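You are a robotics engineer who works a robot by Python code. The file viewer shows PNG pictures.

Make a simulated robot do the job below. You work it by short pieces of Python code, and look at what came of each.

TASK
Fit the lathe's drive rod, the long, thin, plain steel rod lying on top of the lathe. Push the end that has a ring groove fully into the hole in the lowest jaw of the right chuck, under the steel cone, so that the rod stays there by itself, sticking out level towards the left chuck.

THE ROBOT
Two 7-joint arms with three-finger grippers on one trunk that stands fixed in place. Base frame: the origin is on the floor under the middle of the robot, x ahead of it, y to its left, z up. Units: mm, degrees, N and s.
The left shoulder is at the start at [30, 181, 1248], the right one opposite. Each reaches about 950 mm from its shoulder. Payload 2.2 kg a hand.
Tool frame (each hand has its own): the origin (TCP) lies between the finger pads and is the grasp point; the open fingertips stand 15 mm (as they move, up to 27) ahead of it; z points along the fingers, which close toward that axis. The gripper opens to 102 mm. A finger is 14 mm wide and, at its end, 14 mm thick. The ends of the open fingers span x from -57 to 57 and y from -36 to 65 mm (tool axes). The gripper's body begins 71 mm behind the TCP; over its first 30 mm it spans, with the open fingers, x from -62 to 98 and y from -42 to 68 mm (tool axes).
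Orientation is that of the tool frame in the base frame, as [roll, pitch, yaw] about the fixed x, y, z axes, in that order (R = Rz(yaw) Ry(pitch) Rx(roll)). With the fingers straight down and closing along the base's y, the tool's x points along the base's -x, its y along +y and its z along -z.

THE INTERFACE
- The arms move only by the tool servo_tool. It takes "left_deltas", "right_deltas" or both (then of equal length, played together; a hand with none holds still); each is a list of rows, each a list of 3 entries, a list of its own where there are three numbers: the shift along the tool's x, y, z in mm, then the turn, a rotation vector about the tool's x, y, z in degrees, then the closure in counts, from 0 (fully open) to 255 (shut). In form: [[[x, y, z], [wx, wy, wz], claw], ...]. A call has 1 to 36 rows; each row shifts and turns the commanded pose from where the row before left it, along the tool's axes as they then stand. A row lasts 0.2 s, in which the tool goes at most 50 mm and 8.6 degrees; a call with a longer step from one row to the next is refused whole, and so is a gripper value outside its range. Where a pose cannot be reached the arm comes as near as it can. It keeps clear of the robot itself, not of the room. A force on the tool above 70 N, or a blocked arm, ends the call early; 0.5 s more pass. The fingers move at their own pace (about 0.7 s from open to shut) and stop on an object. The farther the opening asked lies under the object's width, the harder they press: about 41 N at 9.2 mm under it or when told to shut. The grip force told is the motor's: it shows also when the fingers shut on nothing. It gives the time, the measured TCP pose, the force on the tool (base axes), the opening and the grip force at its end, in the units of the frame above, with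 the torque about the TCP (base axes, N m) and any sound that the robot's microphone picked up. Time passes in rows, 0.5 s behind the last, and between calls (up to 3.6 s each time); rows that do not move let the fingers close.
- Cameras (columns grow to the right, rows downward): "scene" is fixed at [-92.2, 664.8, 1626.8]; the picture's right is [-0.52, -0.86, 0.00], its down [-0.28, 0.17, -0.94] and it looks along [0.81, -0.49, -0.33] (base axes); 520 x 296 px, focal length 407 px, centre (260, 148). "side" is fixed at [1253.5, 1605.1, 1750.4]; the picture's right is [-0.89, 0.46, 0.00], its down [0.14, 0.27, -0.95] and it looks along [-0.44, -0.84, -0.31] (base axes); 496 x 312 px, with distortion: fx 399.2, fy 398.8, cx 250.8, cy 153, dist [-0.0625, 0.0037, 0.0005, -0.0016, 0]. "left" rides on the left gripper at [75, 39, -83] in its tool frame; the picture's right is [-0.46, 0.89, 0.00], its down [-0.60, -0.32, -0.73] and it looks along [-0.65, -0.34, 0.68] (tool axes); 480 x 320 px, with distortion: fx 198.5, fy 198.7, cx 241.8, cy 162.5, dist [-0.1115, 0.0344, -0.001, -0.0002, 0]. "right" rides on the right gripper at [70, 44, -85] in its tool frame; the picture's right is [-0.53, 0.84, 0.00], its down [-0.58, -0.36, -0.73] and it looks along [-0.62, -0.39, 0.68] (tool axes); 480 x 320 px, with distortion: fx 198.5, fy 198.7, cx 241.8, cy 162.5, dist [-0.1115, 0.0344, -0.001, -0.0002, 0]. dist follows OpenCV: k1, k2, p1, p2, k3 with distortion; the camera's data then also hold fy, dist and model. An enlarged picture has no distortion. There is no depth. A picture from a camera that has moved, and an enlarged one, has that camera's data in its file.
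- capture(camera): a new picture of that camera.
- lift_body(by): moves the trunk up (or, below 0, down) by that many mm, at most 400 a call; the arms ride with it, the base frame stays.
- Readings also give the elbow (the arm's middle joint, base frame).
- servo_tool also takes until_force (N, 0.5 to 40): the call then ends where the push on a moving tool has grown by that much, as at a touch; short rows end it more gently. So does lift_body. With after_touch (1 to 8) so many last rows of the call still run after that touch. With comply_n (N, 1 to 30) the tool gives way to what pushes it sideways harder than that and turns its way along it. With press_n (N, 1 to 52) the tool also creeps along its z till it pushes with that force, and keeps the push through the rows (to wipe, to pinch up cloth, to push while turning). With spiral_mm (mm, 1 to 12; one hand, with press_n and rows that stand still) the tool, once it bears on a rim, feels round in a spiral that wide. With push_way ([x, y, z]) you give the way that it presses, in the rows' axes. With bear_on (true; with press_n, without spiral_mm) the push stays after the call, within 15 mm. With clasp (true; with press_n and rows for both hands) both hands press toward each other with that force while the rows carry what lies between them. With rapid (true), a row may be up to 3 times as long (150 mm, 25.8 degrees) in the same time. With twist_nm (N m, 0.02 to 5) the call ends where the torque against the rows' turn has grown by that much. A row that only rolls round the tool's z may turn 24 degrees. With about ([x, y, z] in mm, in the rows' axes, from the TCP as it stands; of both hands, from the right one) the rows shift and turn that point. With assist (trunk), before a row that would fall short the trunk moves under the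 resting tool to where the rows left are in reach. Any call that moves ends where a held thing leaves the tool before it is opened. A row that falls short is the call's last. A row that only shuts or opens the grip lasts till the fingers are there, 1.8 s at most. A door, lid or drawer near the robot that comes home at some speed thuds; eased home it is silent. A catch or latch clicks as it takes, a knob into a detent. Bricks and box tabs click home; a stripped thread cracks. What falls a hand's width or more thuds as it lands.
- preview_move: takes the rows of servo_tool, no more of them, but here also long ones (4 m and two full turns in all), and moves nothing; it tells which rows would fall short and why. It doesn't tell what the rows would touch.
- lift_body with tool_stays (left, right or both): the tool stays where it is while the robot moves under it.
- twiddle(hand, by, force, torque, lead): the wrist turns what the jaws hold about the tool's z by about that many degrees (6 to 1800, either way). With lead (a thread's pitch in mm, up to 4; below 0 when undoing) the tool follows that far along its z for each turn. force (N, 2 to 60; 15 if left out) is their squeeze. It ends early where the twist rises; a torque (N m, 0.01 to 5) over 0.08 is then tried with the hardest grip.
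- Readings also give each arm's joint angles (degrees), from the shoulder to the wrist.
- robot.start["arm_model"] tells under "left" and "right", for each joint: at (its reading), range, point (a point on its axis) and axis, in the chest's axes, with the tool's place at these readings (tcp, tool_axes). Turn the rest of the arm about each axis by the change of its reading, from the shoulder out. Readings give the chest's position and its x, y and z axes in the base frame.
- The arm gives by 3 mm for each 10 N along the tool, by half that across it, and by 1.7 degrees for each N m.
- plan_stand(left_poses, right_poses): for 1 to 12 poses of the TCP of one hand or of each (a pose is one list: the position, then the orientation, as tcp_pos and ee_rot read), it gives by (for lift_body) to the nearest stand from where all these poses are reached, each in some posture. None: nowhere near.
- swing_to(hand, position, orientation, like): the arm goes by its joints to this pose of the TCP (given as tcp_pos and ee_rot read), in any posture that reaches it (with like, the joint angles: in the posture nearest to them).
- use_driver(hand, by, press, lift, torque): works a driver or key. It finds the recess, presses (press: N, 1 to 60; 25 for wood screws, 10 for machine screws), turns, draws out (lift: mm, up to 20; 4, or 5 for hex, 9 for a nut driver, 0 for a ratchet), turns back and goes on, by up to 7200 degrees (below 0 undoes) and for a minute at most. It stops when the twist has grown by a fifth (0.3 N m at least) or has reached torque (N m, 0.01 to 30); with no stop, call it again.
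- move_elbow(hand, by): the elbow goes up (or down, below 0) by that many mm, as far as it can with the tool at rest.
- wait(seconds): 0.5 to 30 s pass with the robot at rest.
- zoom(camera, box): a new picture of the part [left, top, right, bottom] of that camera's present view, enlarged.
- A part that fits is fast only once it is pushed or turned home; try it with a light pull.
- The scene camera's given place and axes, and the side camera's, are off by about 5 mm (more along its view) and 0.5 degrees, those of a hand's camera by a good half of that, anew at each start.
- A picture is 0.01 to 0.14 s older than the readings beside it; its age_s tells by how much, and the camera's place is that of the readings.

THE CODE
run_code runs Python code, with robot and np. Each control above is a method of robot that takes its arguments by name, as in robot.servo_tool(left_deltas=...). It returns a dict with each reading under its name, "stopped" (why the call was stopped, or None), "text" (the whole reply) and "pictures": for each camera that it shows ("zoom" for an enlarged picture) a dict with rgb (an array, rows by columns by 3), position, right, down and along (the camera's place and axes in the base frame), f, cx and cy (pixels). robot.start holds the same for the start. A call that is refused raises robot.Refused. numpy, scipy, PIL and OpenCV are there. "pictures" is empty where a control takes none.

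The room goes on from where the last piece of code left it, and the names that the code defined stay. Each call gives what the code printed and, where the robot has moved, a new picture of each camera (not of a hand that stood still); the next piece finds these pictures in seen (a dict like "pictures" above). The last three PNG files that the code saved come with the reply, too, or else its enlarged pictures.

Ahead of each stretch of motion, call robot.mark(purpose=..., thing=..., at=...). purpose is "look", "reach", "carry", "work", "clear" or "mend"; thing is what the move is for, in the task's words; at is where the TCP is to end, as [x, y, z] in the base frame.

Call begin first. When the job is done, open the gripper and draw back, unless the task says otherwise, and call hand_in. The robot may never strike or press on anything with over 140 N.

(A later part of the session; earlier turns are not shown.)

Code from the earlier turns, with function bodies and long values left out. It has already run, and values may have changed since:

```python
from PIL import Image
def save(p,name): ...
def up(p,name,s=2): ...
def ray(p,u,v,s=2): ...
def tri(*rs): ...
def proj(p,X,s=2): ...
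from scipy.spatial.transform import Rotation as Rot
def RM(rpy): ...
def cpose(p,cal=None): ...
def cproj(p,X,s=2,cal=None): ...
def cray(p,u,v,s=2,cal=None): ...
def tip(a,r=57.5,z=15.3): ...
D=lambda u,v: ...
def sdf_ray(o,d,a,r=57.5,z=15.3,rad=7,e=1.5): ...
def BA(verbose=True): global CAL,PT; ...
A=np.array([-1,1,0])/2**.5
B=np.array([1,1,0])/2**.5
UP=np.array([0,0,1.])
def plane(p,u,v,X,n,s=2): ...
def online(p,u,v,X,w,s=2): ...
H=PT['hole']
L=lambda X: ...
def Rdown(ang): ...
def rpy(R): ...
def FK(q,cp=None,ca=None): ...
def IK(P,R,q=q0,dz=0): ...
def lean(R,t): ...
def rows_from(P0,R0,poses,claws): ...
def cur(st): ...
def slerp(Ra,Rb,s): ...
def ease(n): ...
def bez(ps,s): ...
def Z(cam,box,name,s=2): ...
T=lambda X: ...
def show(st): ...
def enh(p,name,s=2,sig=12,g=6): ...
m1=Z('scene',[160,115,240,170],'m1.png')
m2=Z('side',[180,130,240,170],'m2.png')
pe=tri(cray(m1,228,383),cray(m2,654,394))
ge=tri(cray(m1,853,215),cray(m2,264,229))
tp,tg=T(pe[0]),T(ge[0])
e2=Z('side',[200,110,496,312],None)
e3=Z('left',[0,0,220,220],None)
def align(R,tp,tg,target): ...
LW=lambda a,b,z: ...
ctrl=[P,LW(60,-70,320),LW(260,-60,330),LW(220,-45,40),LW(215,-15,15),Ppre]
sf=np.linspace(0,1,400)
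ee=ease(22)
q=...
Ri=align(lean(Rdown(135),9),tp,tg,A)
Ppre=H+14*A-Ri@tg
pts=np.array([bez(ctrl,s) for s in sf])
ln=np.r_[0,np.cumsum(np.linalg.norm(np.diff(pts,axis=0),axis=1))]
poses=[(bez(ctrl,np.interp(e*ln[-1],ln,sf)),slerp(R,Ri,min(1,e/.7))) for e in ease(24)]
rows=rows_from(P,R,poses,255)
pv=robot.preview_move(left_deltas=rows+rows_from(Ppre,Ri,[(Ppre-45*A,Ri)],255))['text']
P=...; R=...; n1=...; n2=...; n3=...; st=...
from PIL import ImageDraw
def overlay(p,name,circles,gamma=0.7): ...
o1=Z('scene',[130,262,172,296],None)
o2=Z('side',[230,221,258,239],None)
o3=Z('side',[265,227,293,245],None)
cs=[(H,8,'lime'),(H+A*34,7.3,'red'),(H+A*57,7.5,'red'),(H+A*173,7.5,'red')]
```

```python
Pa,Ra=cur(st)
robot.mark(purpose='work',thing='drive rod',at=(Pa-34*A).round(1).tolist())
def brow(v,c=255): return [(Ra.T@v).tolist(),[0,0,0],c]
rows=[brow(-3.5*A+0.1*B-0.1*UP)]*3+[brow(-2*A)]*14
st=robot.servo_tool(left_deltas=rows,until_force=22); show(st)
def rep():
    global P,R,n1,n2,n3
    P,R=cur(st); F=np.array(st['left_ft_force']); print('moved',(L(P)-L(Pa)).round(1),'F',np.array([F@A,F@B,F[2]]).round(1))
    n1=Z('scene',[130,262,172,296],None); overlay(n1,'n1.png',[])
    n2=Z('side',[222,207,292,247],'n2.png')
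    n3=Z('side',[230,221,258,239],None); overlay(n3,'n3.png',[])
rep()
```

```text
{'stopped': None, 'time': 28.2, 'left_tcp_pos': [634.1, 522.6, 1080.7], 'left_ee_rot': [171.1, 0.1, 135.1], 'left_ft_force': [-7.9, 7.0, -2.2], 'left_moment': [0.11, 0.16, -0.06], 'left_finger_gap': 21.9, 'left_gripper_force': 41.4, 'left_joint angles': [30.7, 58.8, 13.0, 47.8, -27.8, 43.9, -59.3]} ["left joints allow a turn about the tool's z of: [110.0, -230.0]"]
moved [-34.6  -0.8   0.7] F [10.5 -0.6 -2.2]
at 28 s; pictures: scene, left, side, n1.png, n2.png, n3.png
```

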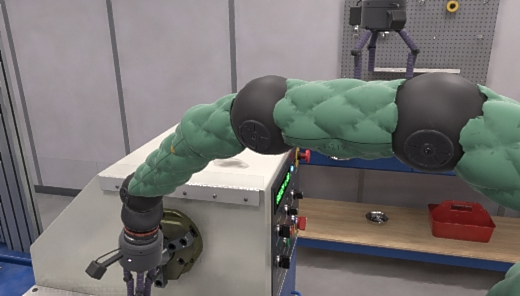

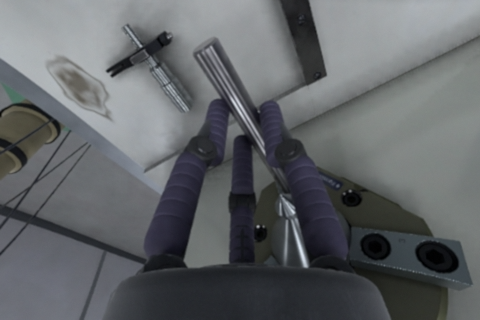

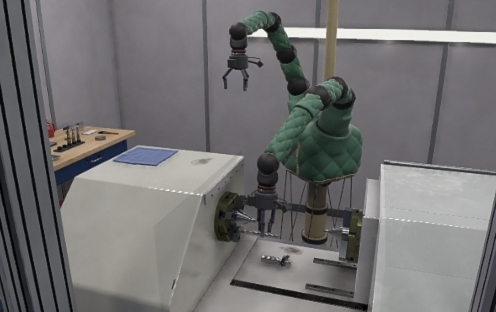

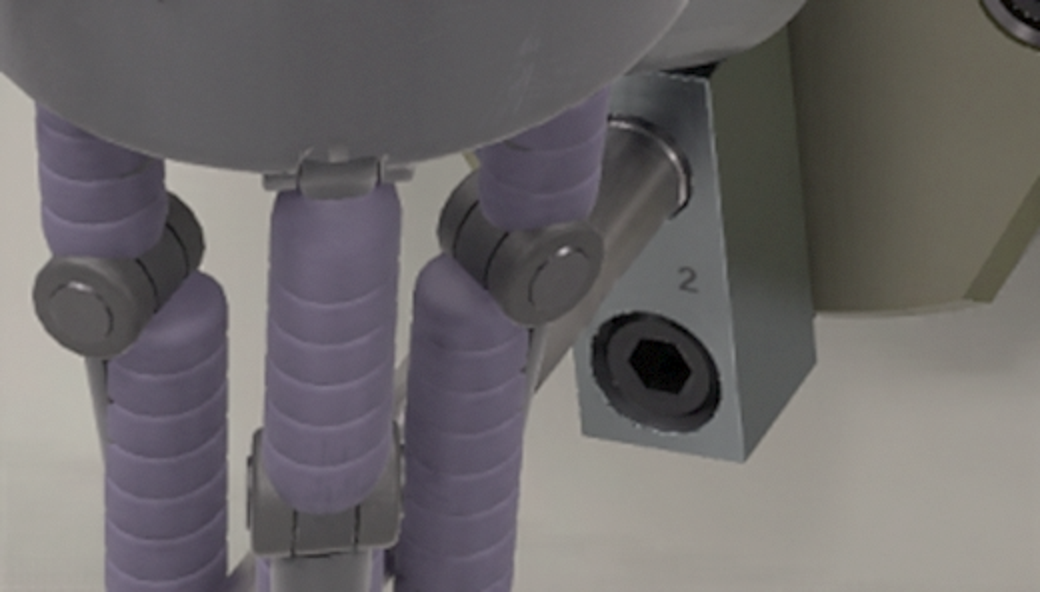

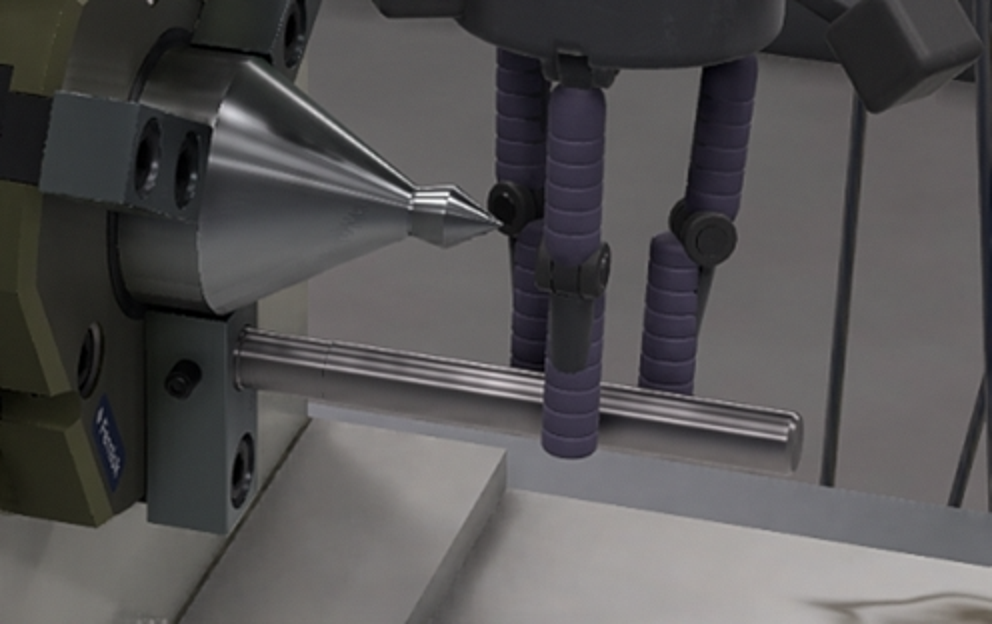

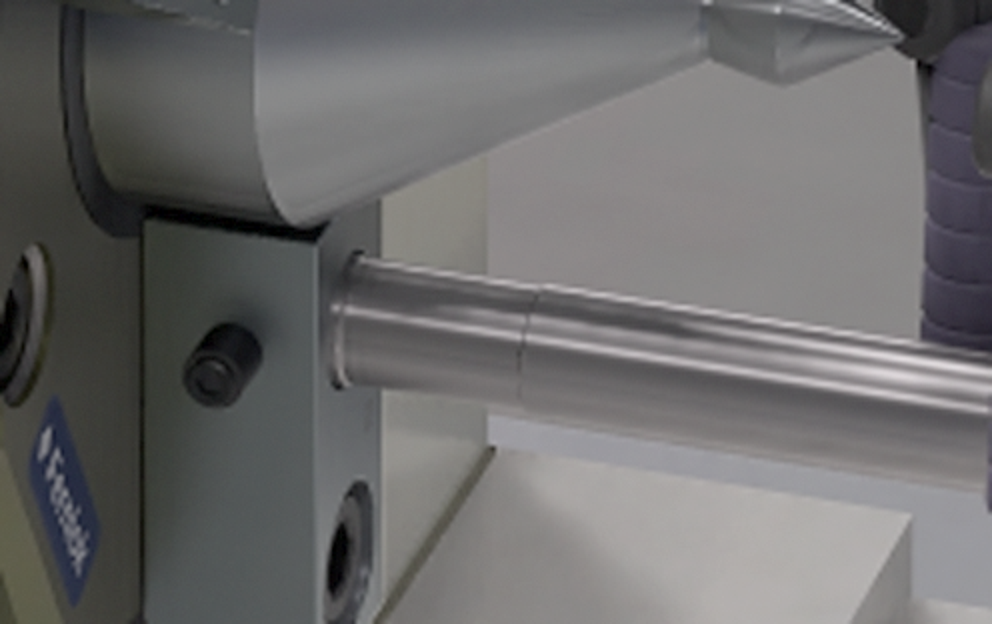

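```python
n3a=n3; n2a=n2; hc0=Z('left',[160,25,340,215],None)
st=robot.servo_tool(left_deltas=[brow(-1*A)]*10,until_force=24); show(st)
rep()
```

```text
{'stopped': None, 'time': 30.5, 'left_tcp_pos': [634.7, 524.7, 1080.6], 'left_ee_rot': [171.3, -0.7, 135.2], 'left_ft_force': [-24.7, 19.7, -1.2], 'left_moment': [0.25, 0.42, -0.01], 'left_finger_gap': 21.9, 'left_gripper_force': 40.3, 'left_joint angles': [30.1, 60.1, 12.4, 46.5, -28.7, 45.5, -58.5]} ["left joints allow a turn about the tool's z of: [110.0, -230.0]"]
moved [-33.5   1.2   0.6] F [31.4 -3.5 -1.2]
at 30 s; pictures: scene, side, n1.png, n2.png, n3.png
```

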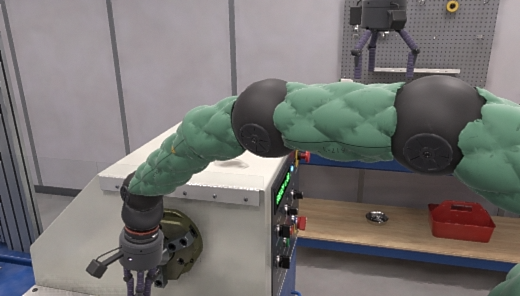

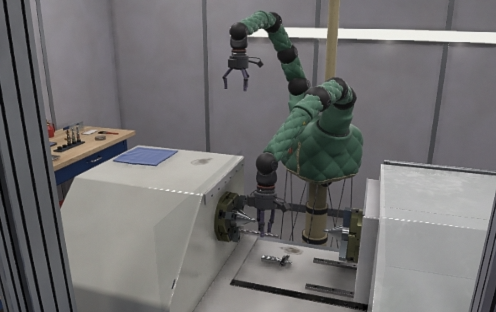

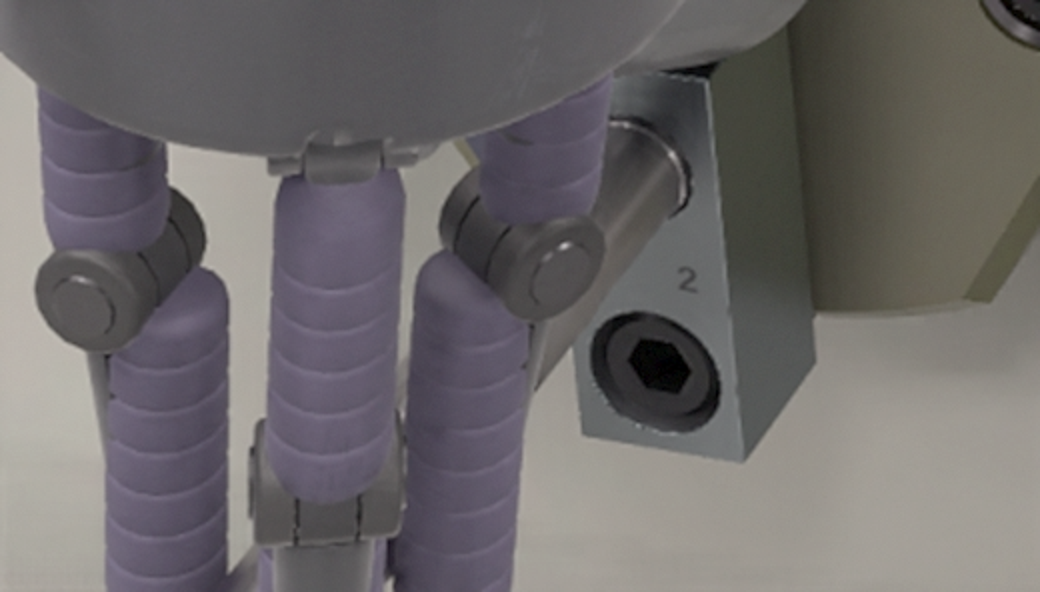

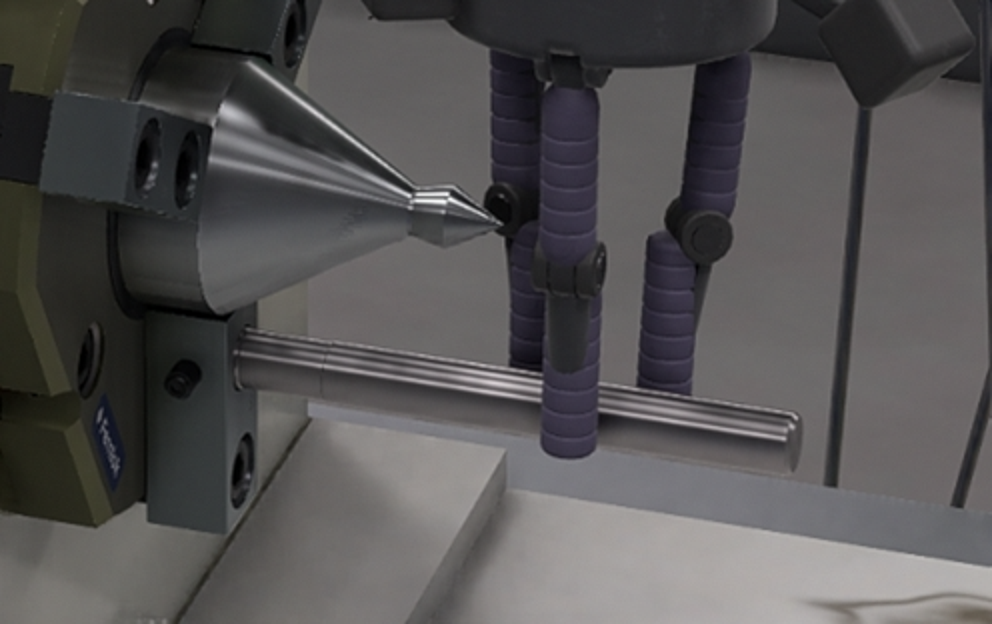

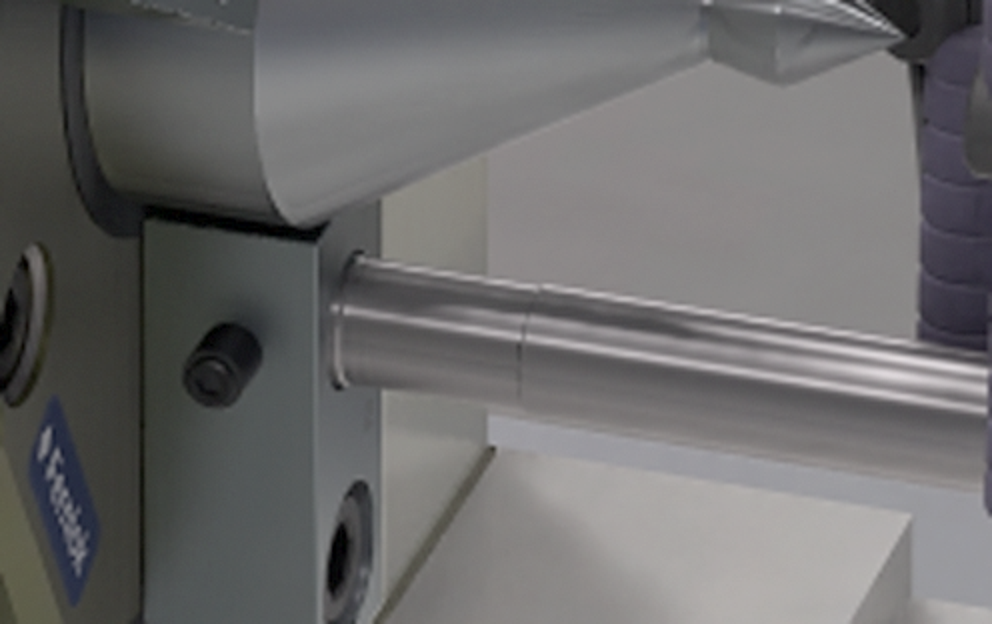

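```python
robot.mark(purpose='work',thing='drive rod',at=(Pa-33*A).round(1).tolist())
n3b=n3; n2b=n2
st=robot.servo_tool(left_deltas=[brow(k*A) for k in (3,4,4,3,2,1)]+[brow(0*A)]*3); show(st)
rep()
```

```text
{'stopped': None, 'time': 32.3, 'left_tcp_pos': [633.5, 524.9, 1079.6], 'left_ee_rot': [171.2, 0.1, 135.1], 'left_ft_force': [2.9, -1.5, -3.2], 'left_moment': [0.08, 0.21, 0.0], 'left_finger_gap': 21.9, 'left_gripper_force': 40.8, 'left_joint angles': [30.9, 58.5, 13.3, 48.2, -27.7, 43.5, -59.5]} ["left joints allow a turn about the tool's z of: [110.0, -230.0]"]
moved [-32.5   0.4  -0.4] F [-3.1  1.  -3.2]
at 32 s; pictures: scene, side, n1.png, n2.png, n3.png
```

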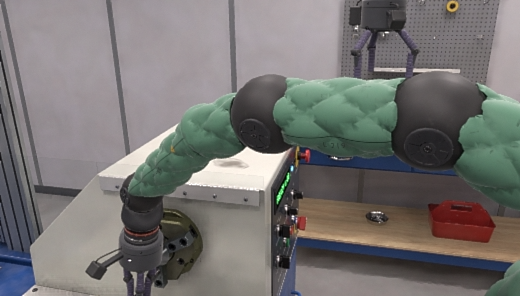

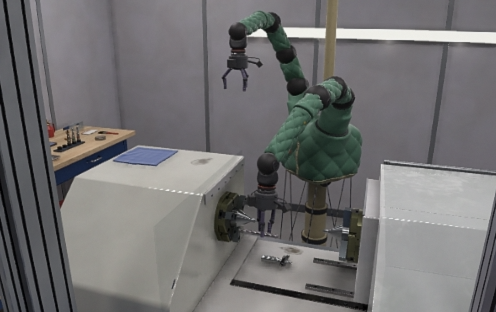

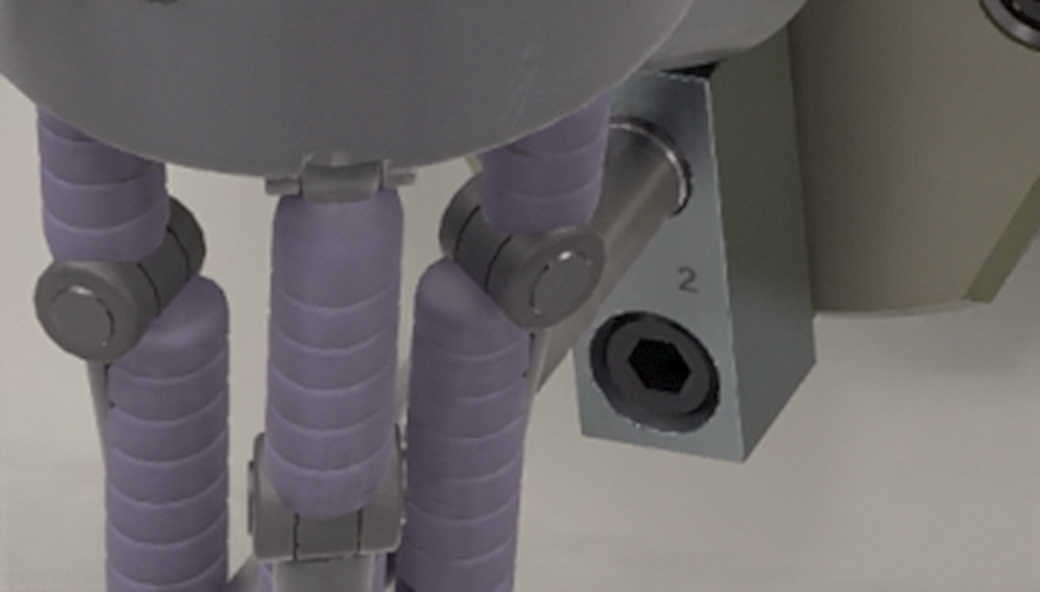

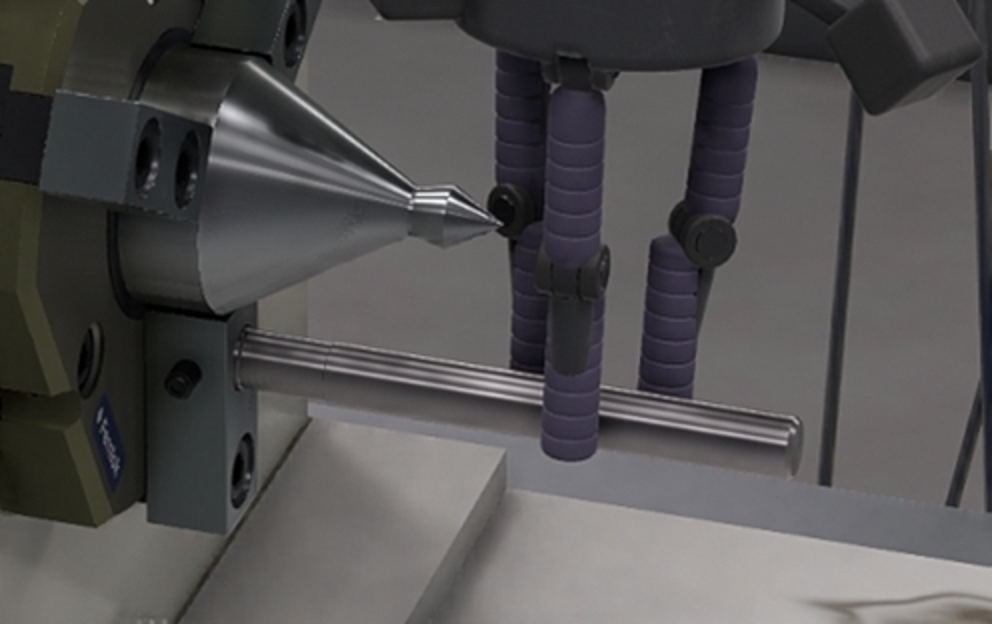

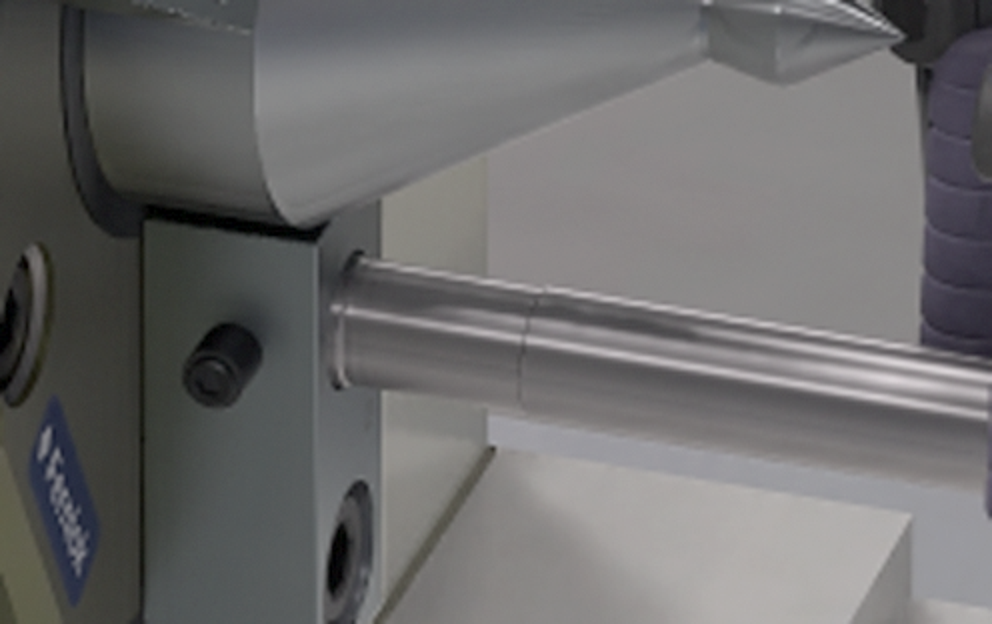

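```python
Pend=LW(180,-110,270)
robot.mark(purpose='clear',thing='drive rod',at=Pend.round(1).tolist())
st=robot.servo_tool(left_deltas=[brow(-2*A,255),brow(0*A,130)]); show(st)
rep()
```

```text
{'stopped': None, 'time': 33.4, 'left_tcp_pos': [633.6, 525.2, 1082.0], 'left_ee_rot': [171.3, 0.1, 135.1], 'left_ft_force': [0.8, -0.3, 0.2], 'left_moment': [-0.01, -0.02, -0.02], 'left_finger_gap': 47.8, 'left_gripper_force': 0.0, 'left_joint angles': [30.8, 58.7, 13.0, 47.8, -27.5, 43.9, -59.7]} ["left joints allow a turn about the tool's z of: [110.0, -230.0]"]
moved [-32.4   0.7   2. ] F [-0.8  0.4  0.2]
at 33 s; pictures: scene, left, side, n1.png, n2.png, n3.png
```

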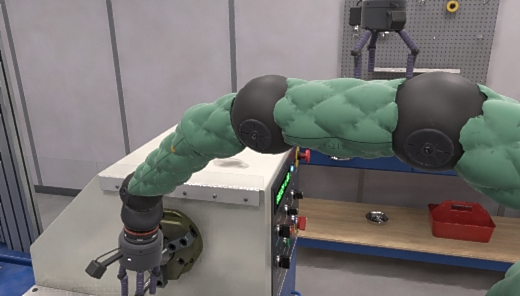

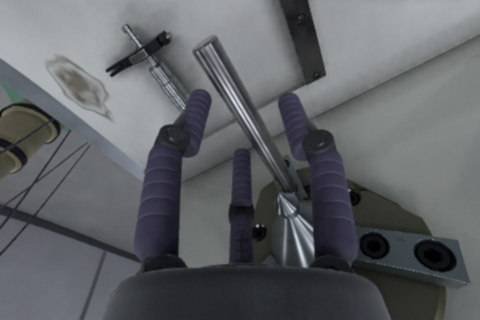

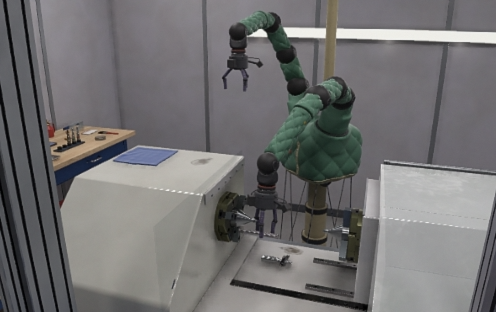

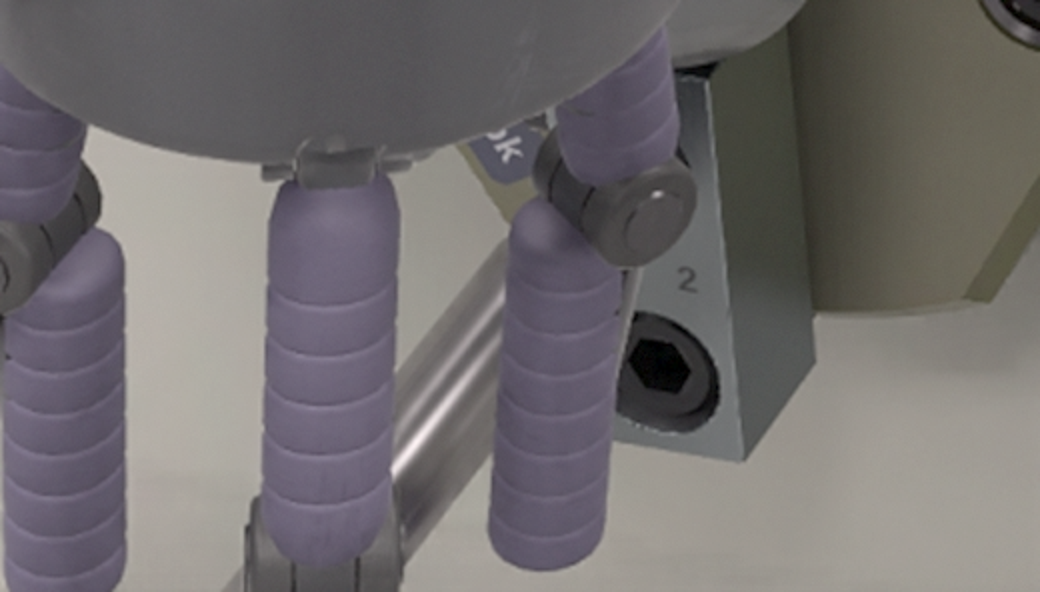

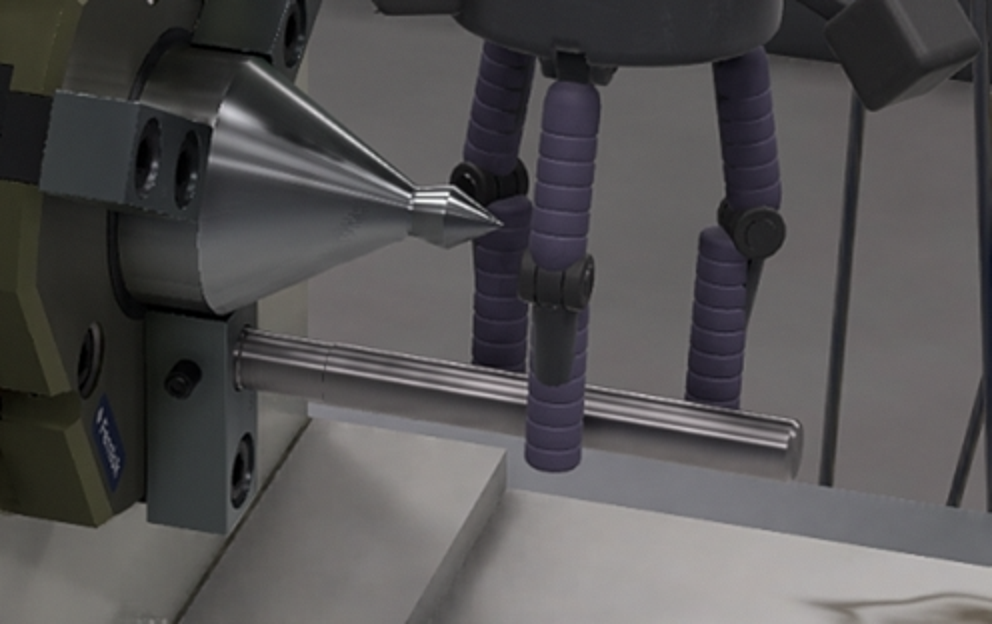

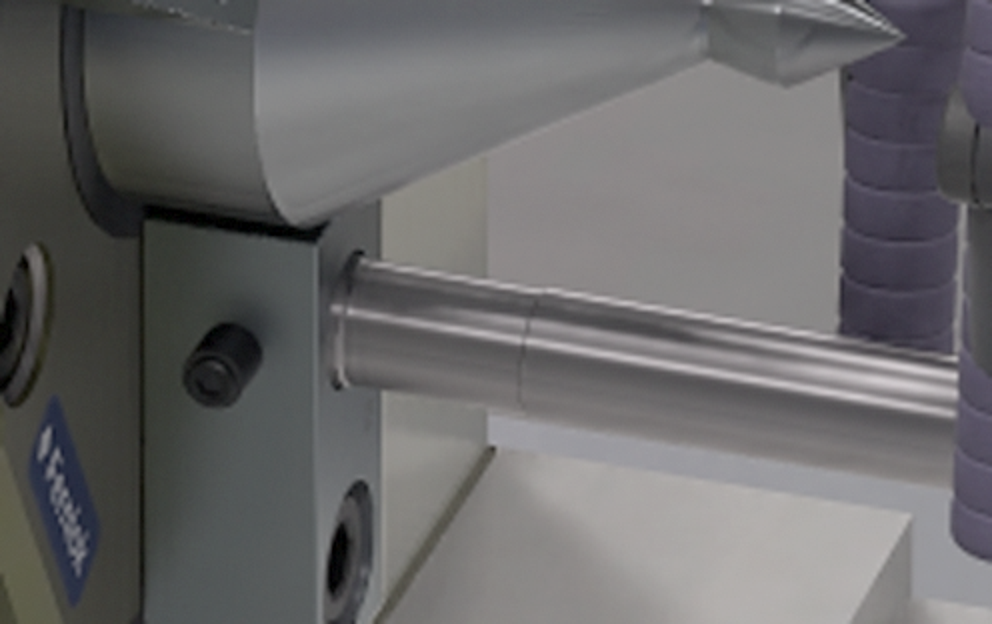

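```python
P,R=cur(st); ss=ease(12)
poses=[(bez([P,P+60*A-70*R[:,2],Pend],s),R) for s in ss]
rows=rows_from(P,R,poses,130*np.clip((0.9-ss)/0.5,0,1))
pv=robot.preview_move(left_deltas=rows)['text']; print(pv,max(np.linalg.norm(r[0]) for r in rows))
if 'every row' in pv:
    st=robot.servo_tool(left_deltas=rows); show(st)
q1=Z('scene',[110,215,215,296],'q1.png')
q2=Z('side',[222,207,292,247],'q2.png')
q3=Z('side',[230,221,258,239],None); overlay(q3,'q3.png',[])
print('free end',L(plane(q2,797,450,H,B)))
```

```text
every row is in reach 38.437204129647334
{'stopped': None, 'time': 36.4, 'left_tcp_pos': [496.6, 514.1, 1328.8], 'left_ee_rot': [171.1, 0.0, 135.1], 'left_ft_force': [0.3, -0.3, 0.2], 'left_moment': [0.0, -0.01, -0.03], 'left_finger_gap': 100.0, 'left_gripper_force': 0.1, 'left_joint angles': [29.5, 13.1, 18.5, 83.6, -26.3, 48.3, -60.9]} ["left joints allow a turn about the tool's z of: [110.0, -230.0]"]
free end [142.2   0.   -1.3]
at 36 s; pictures: scene, left, side, q1.png, q2.png, q3.png
```

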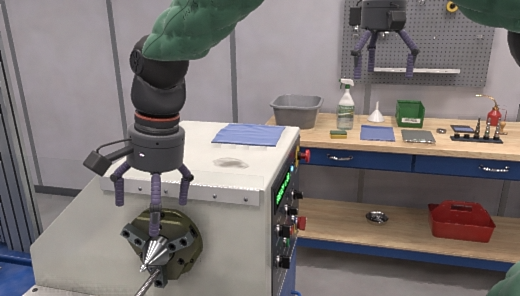

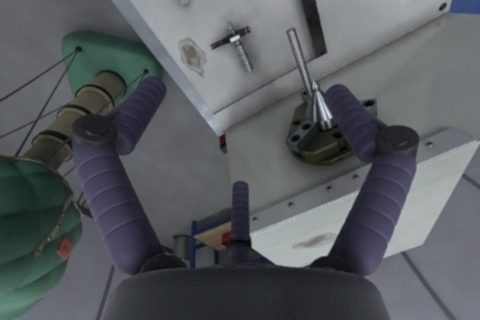

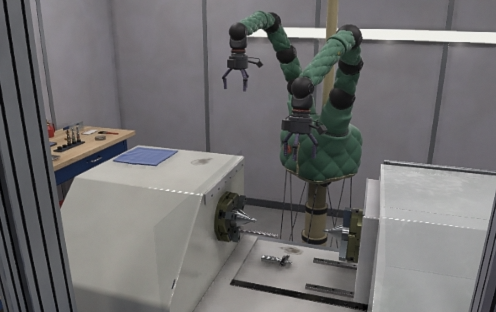

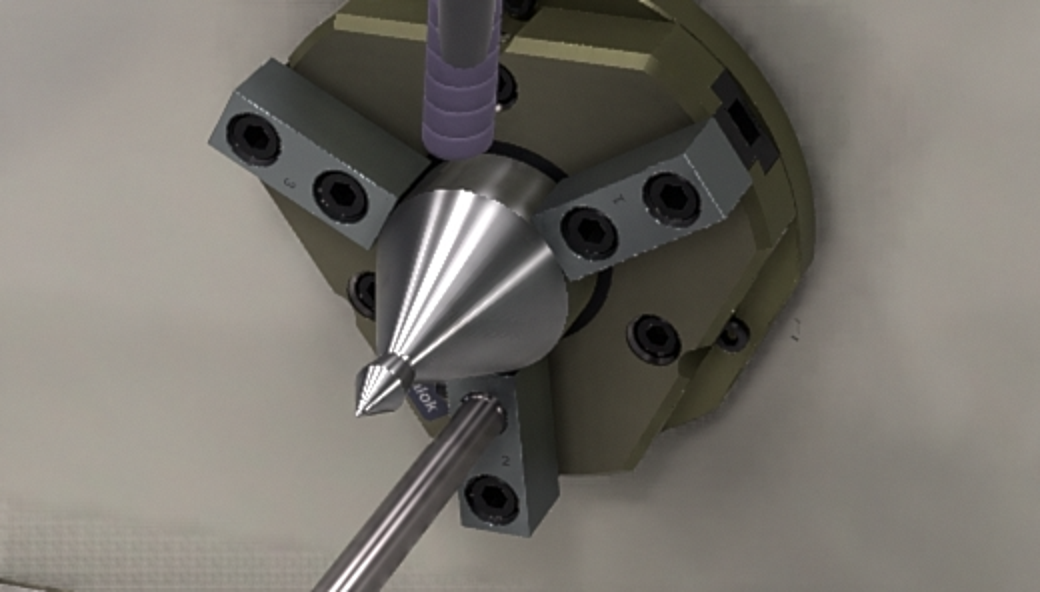

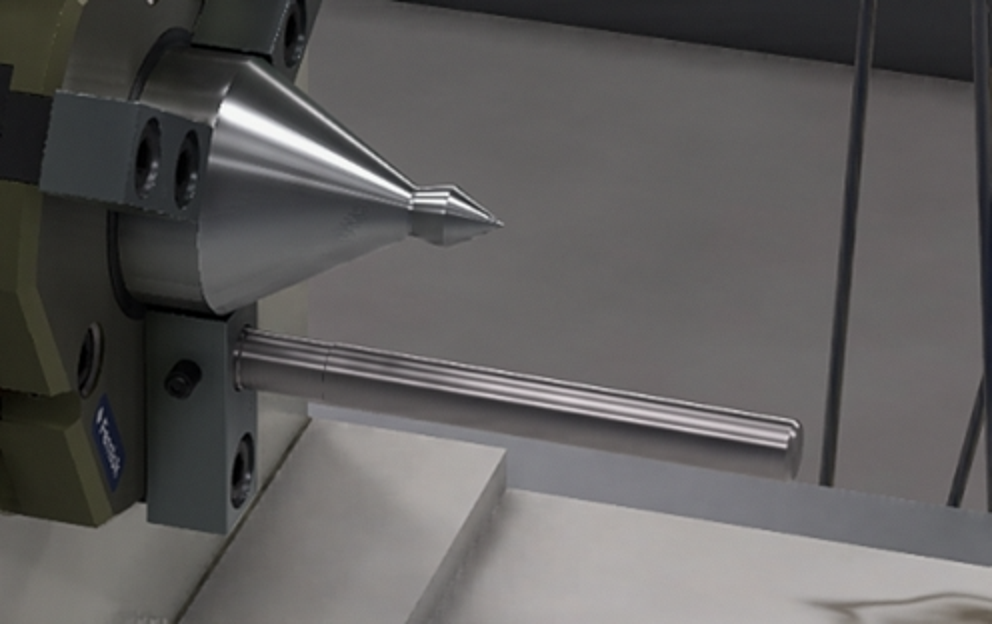

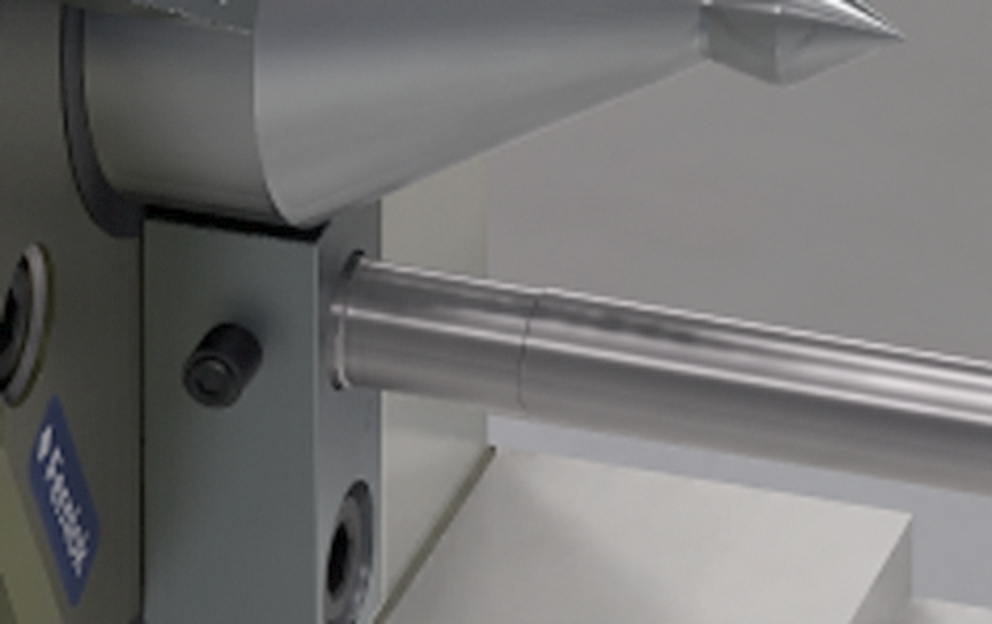

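Request:
hand_in()

```text
Handed in.
```

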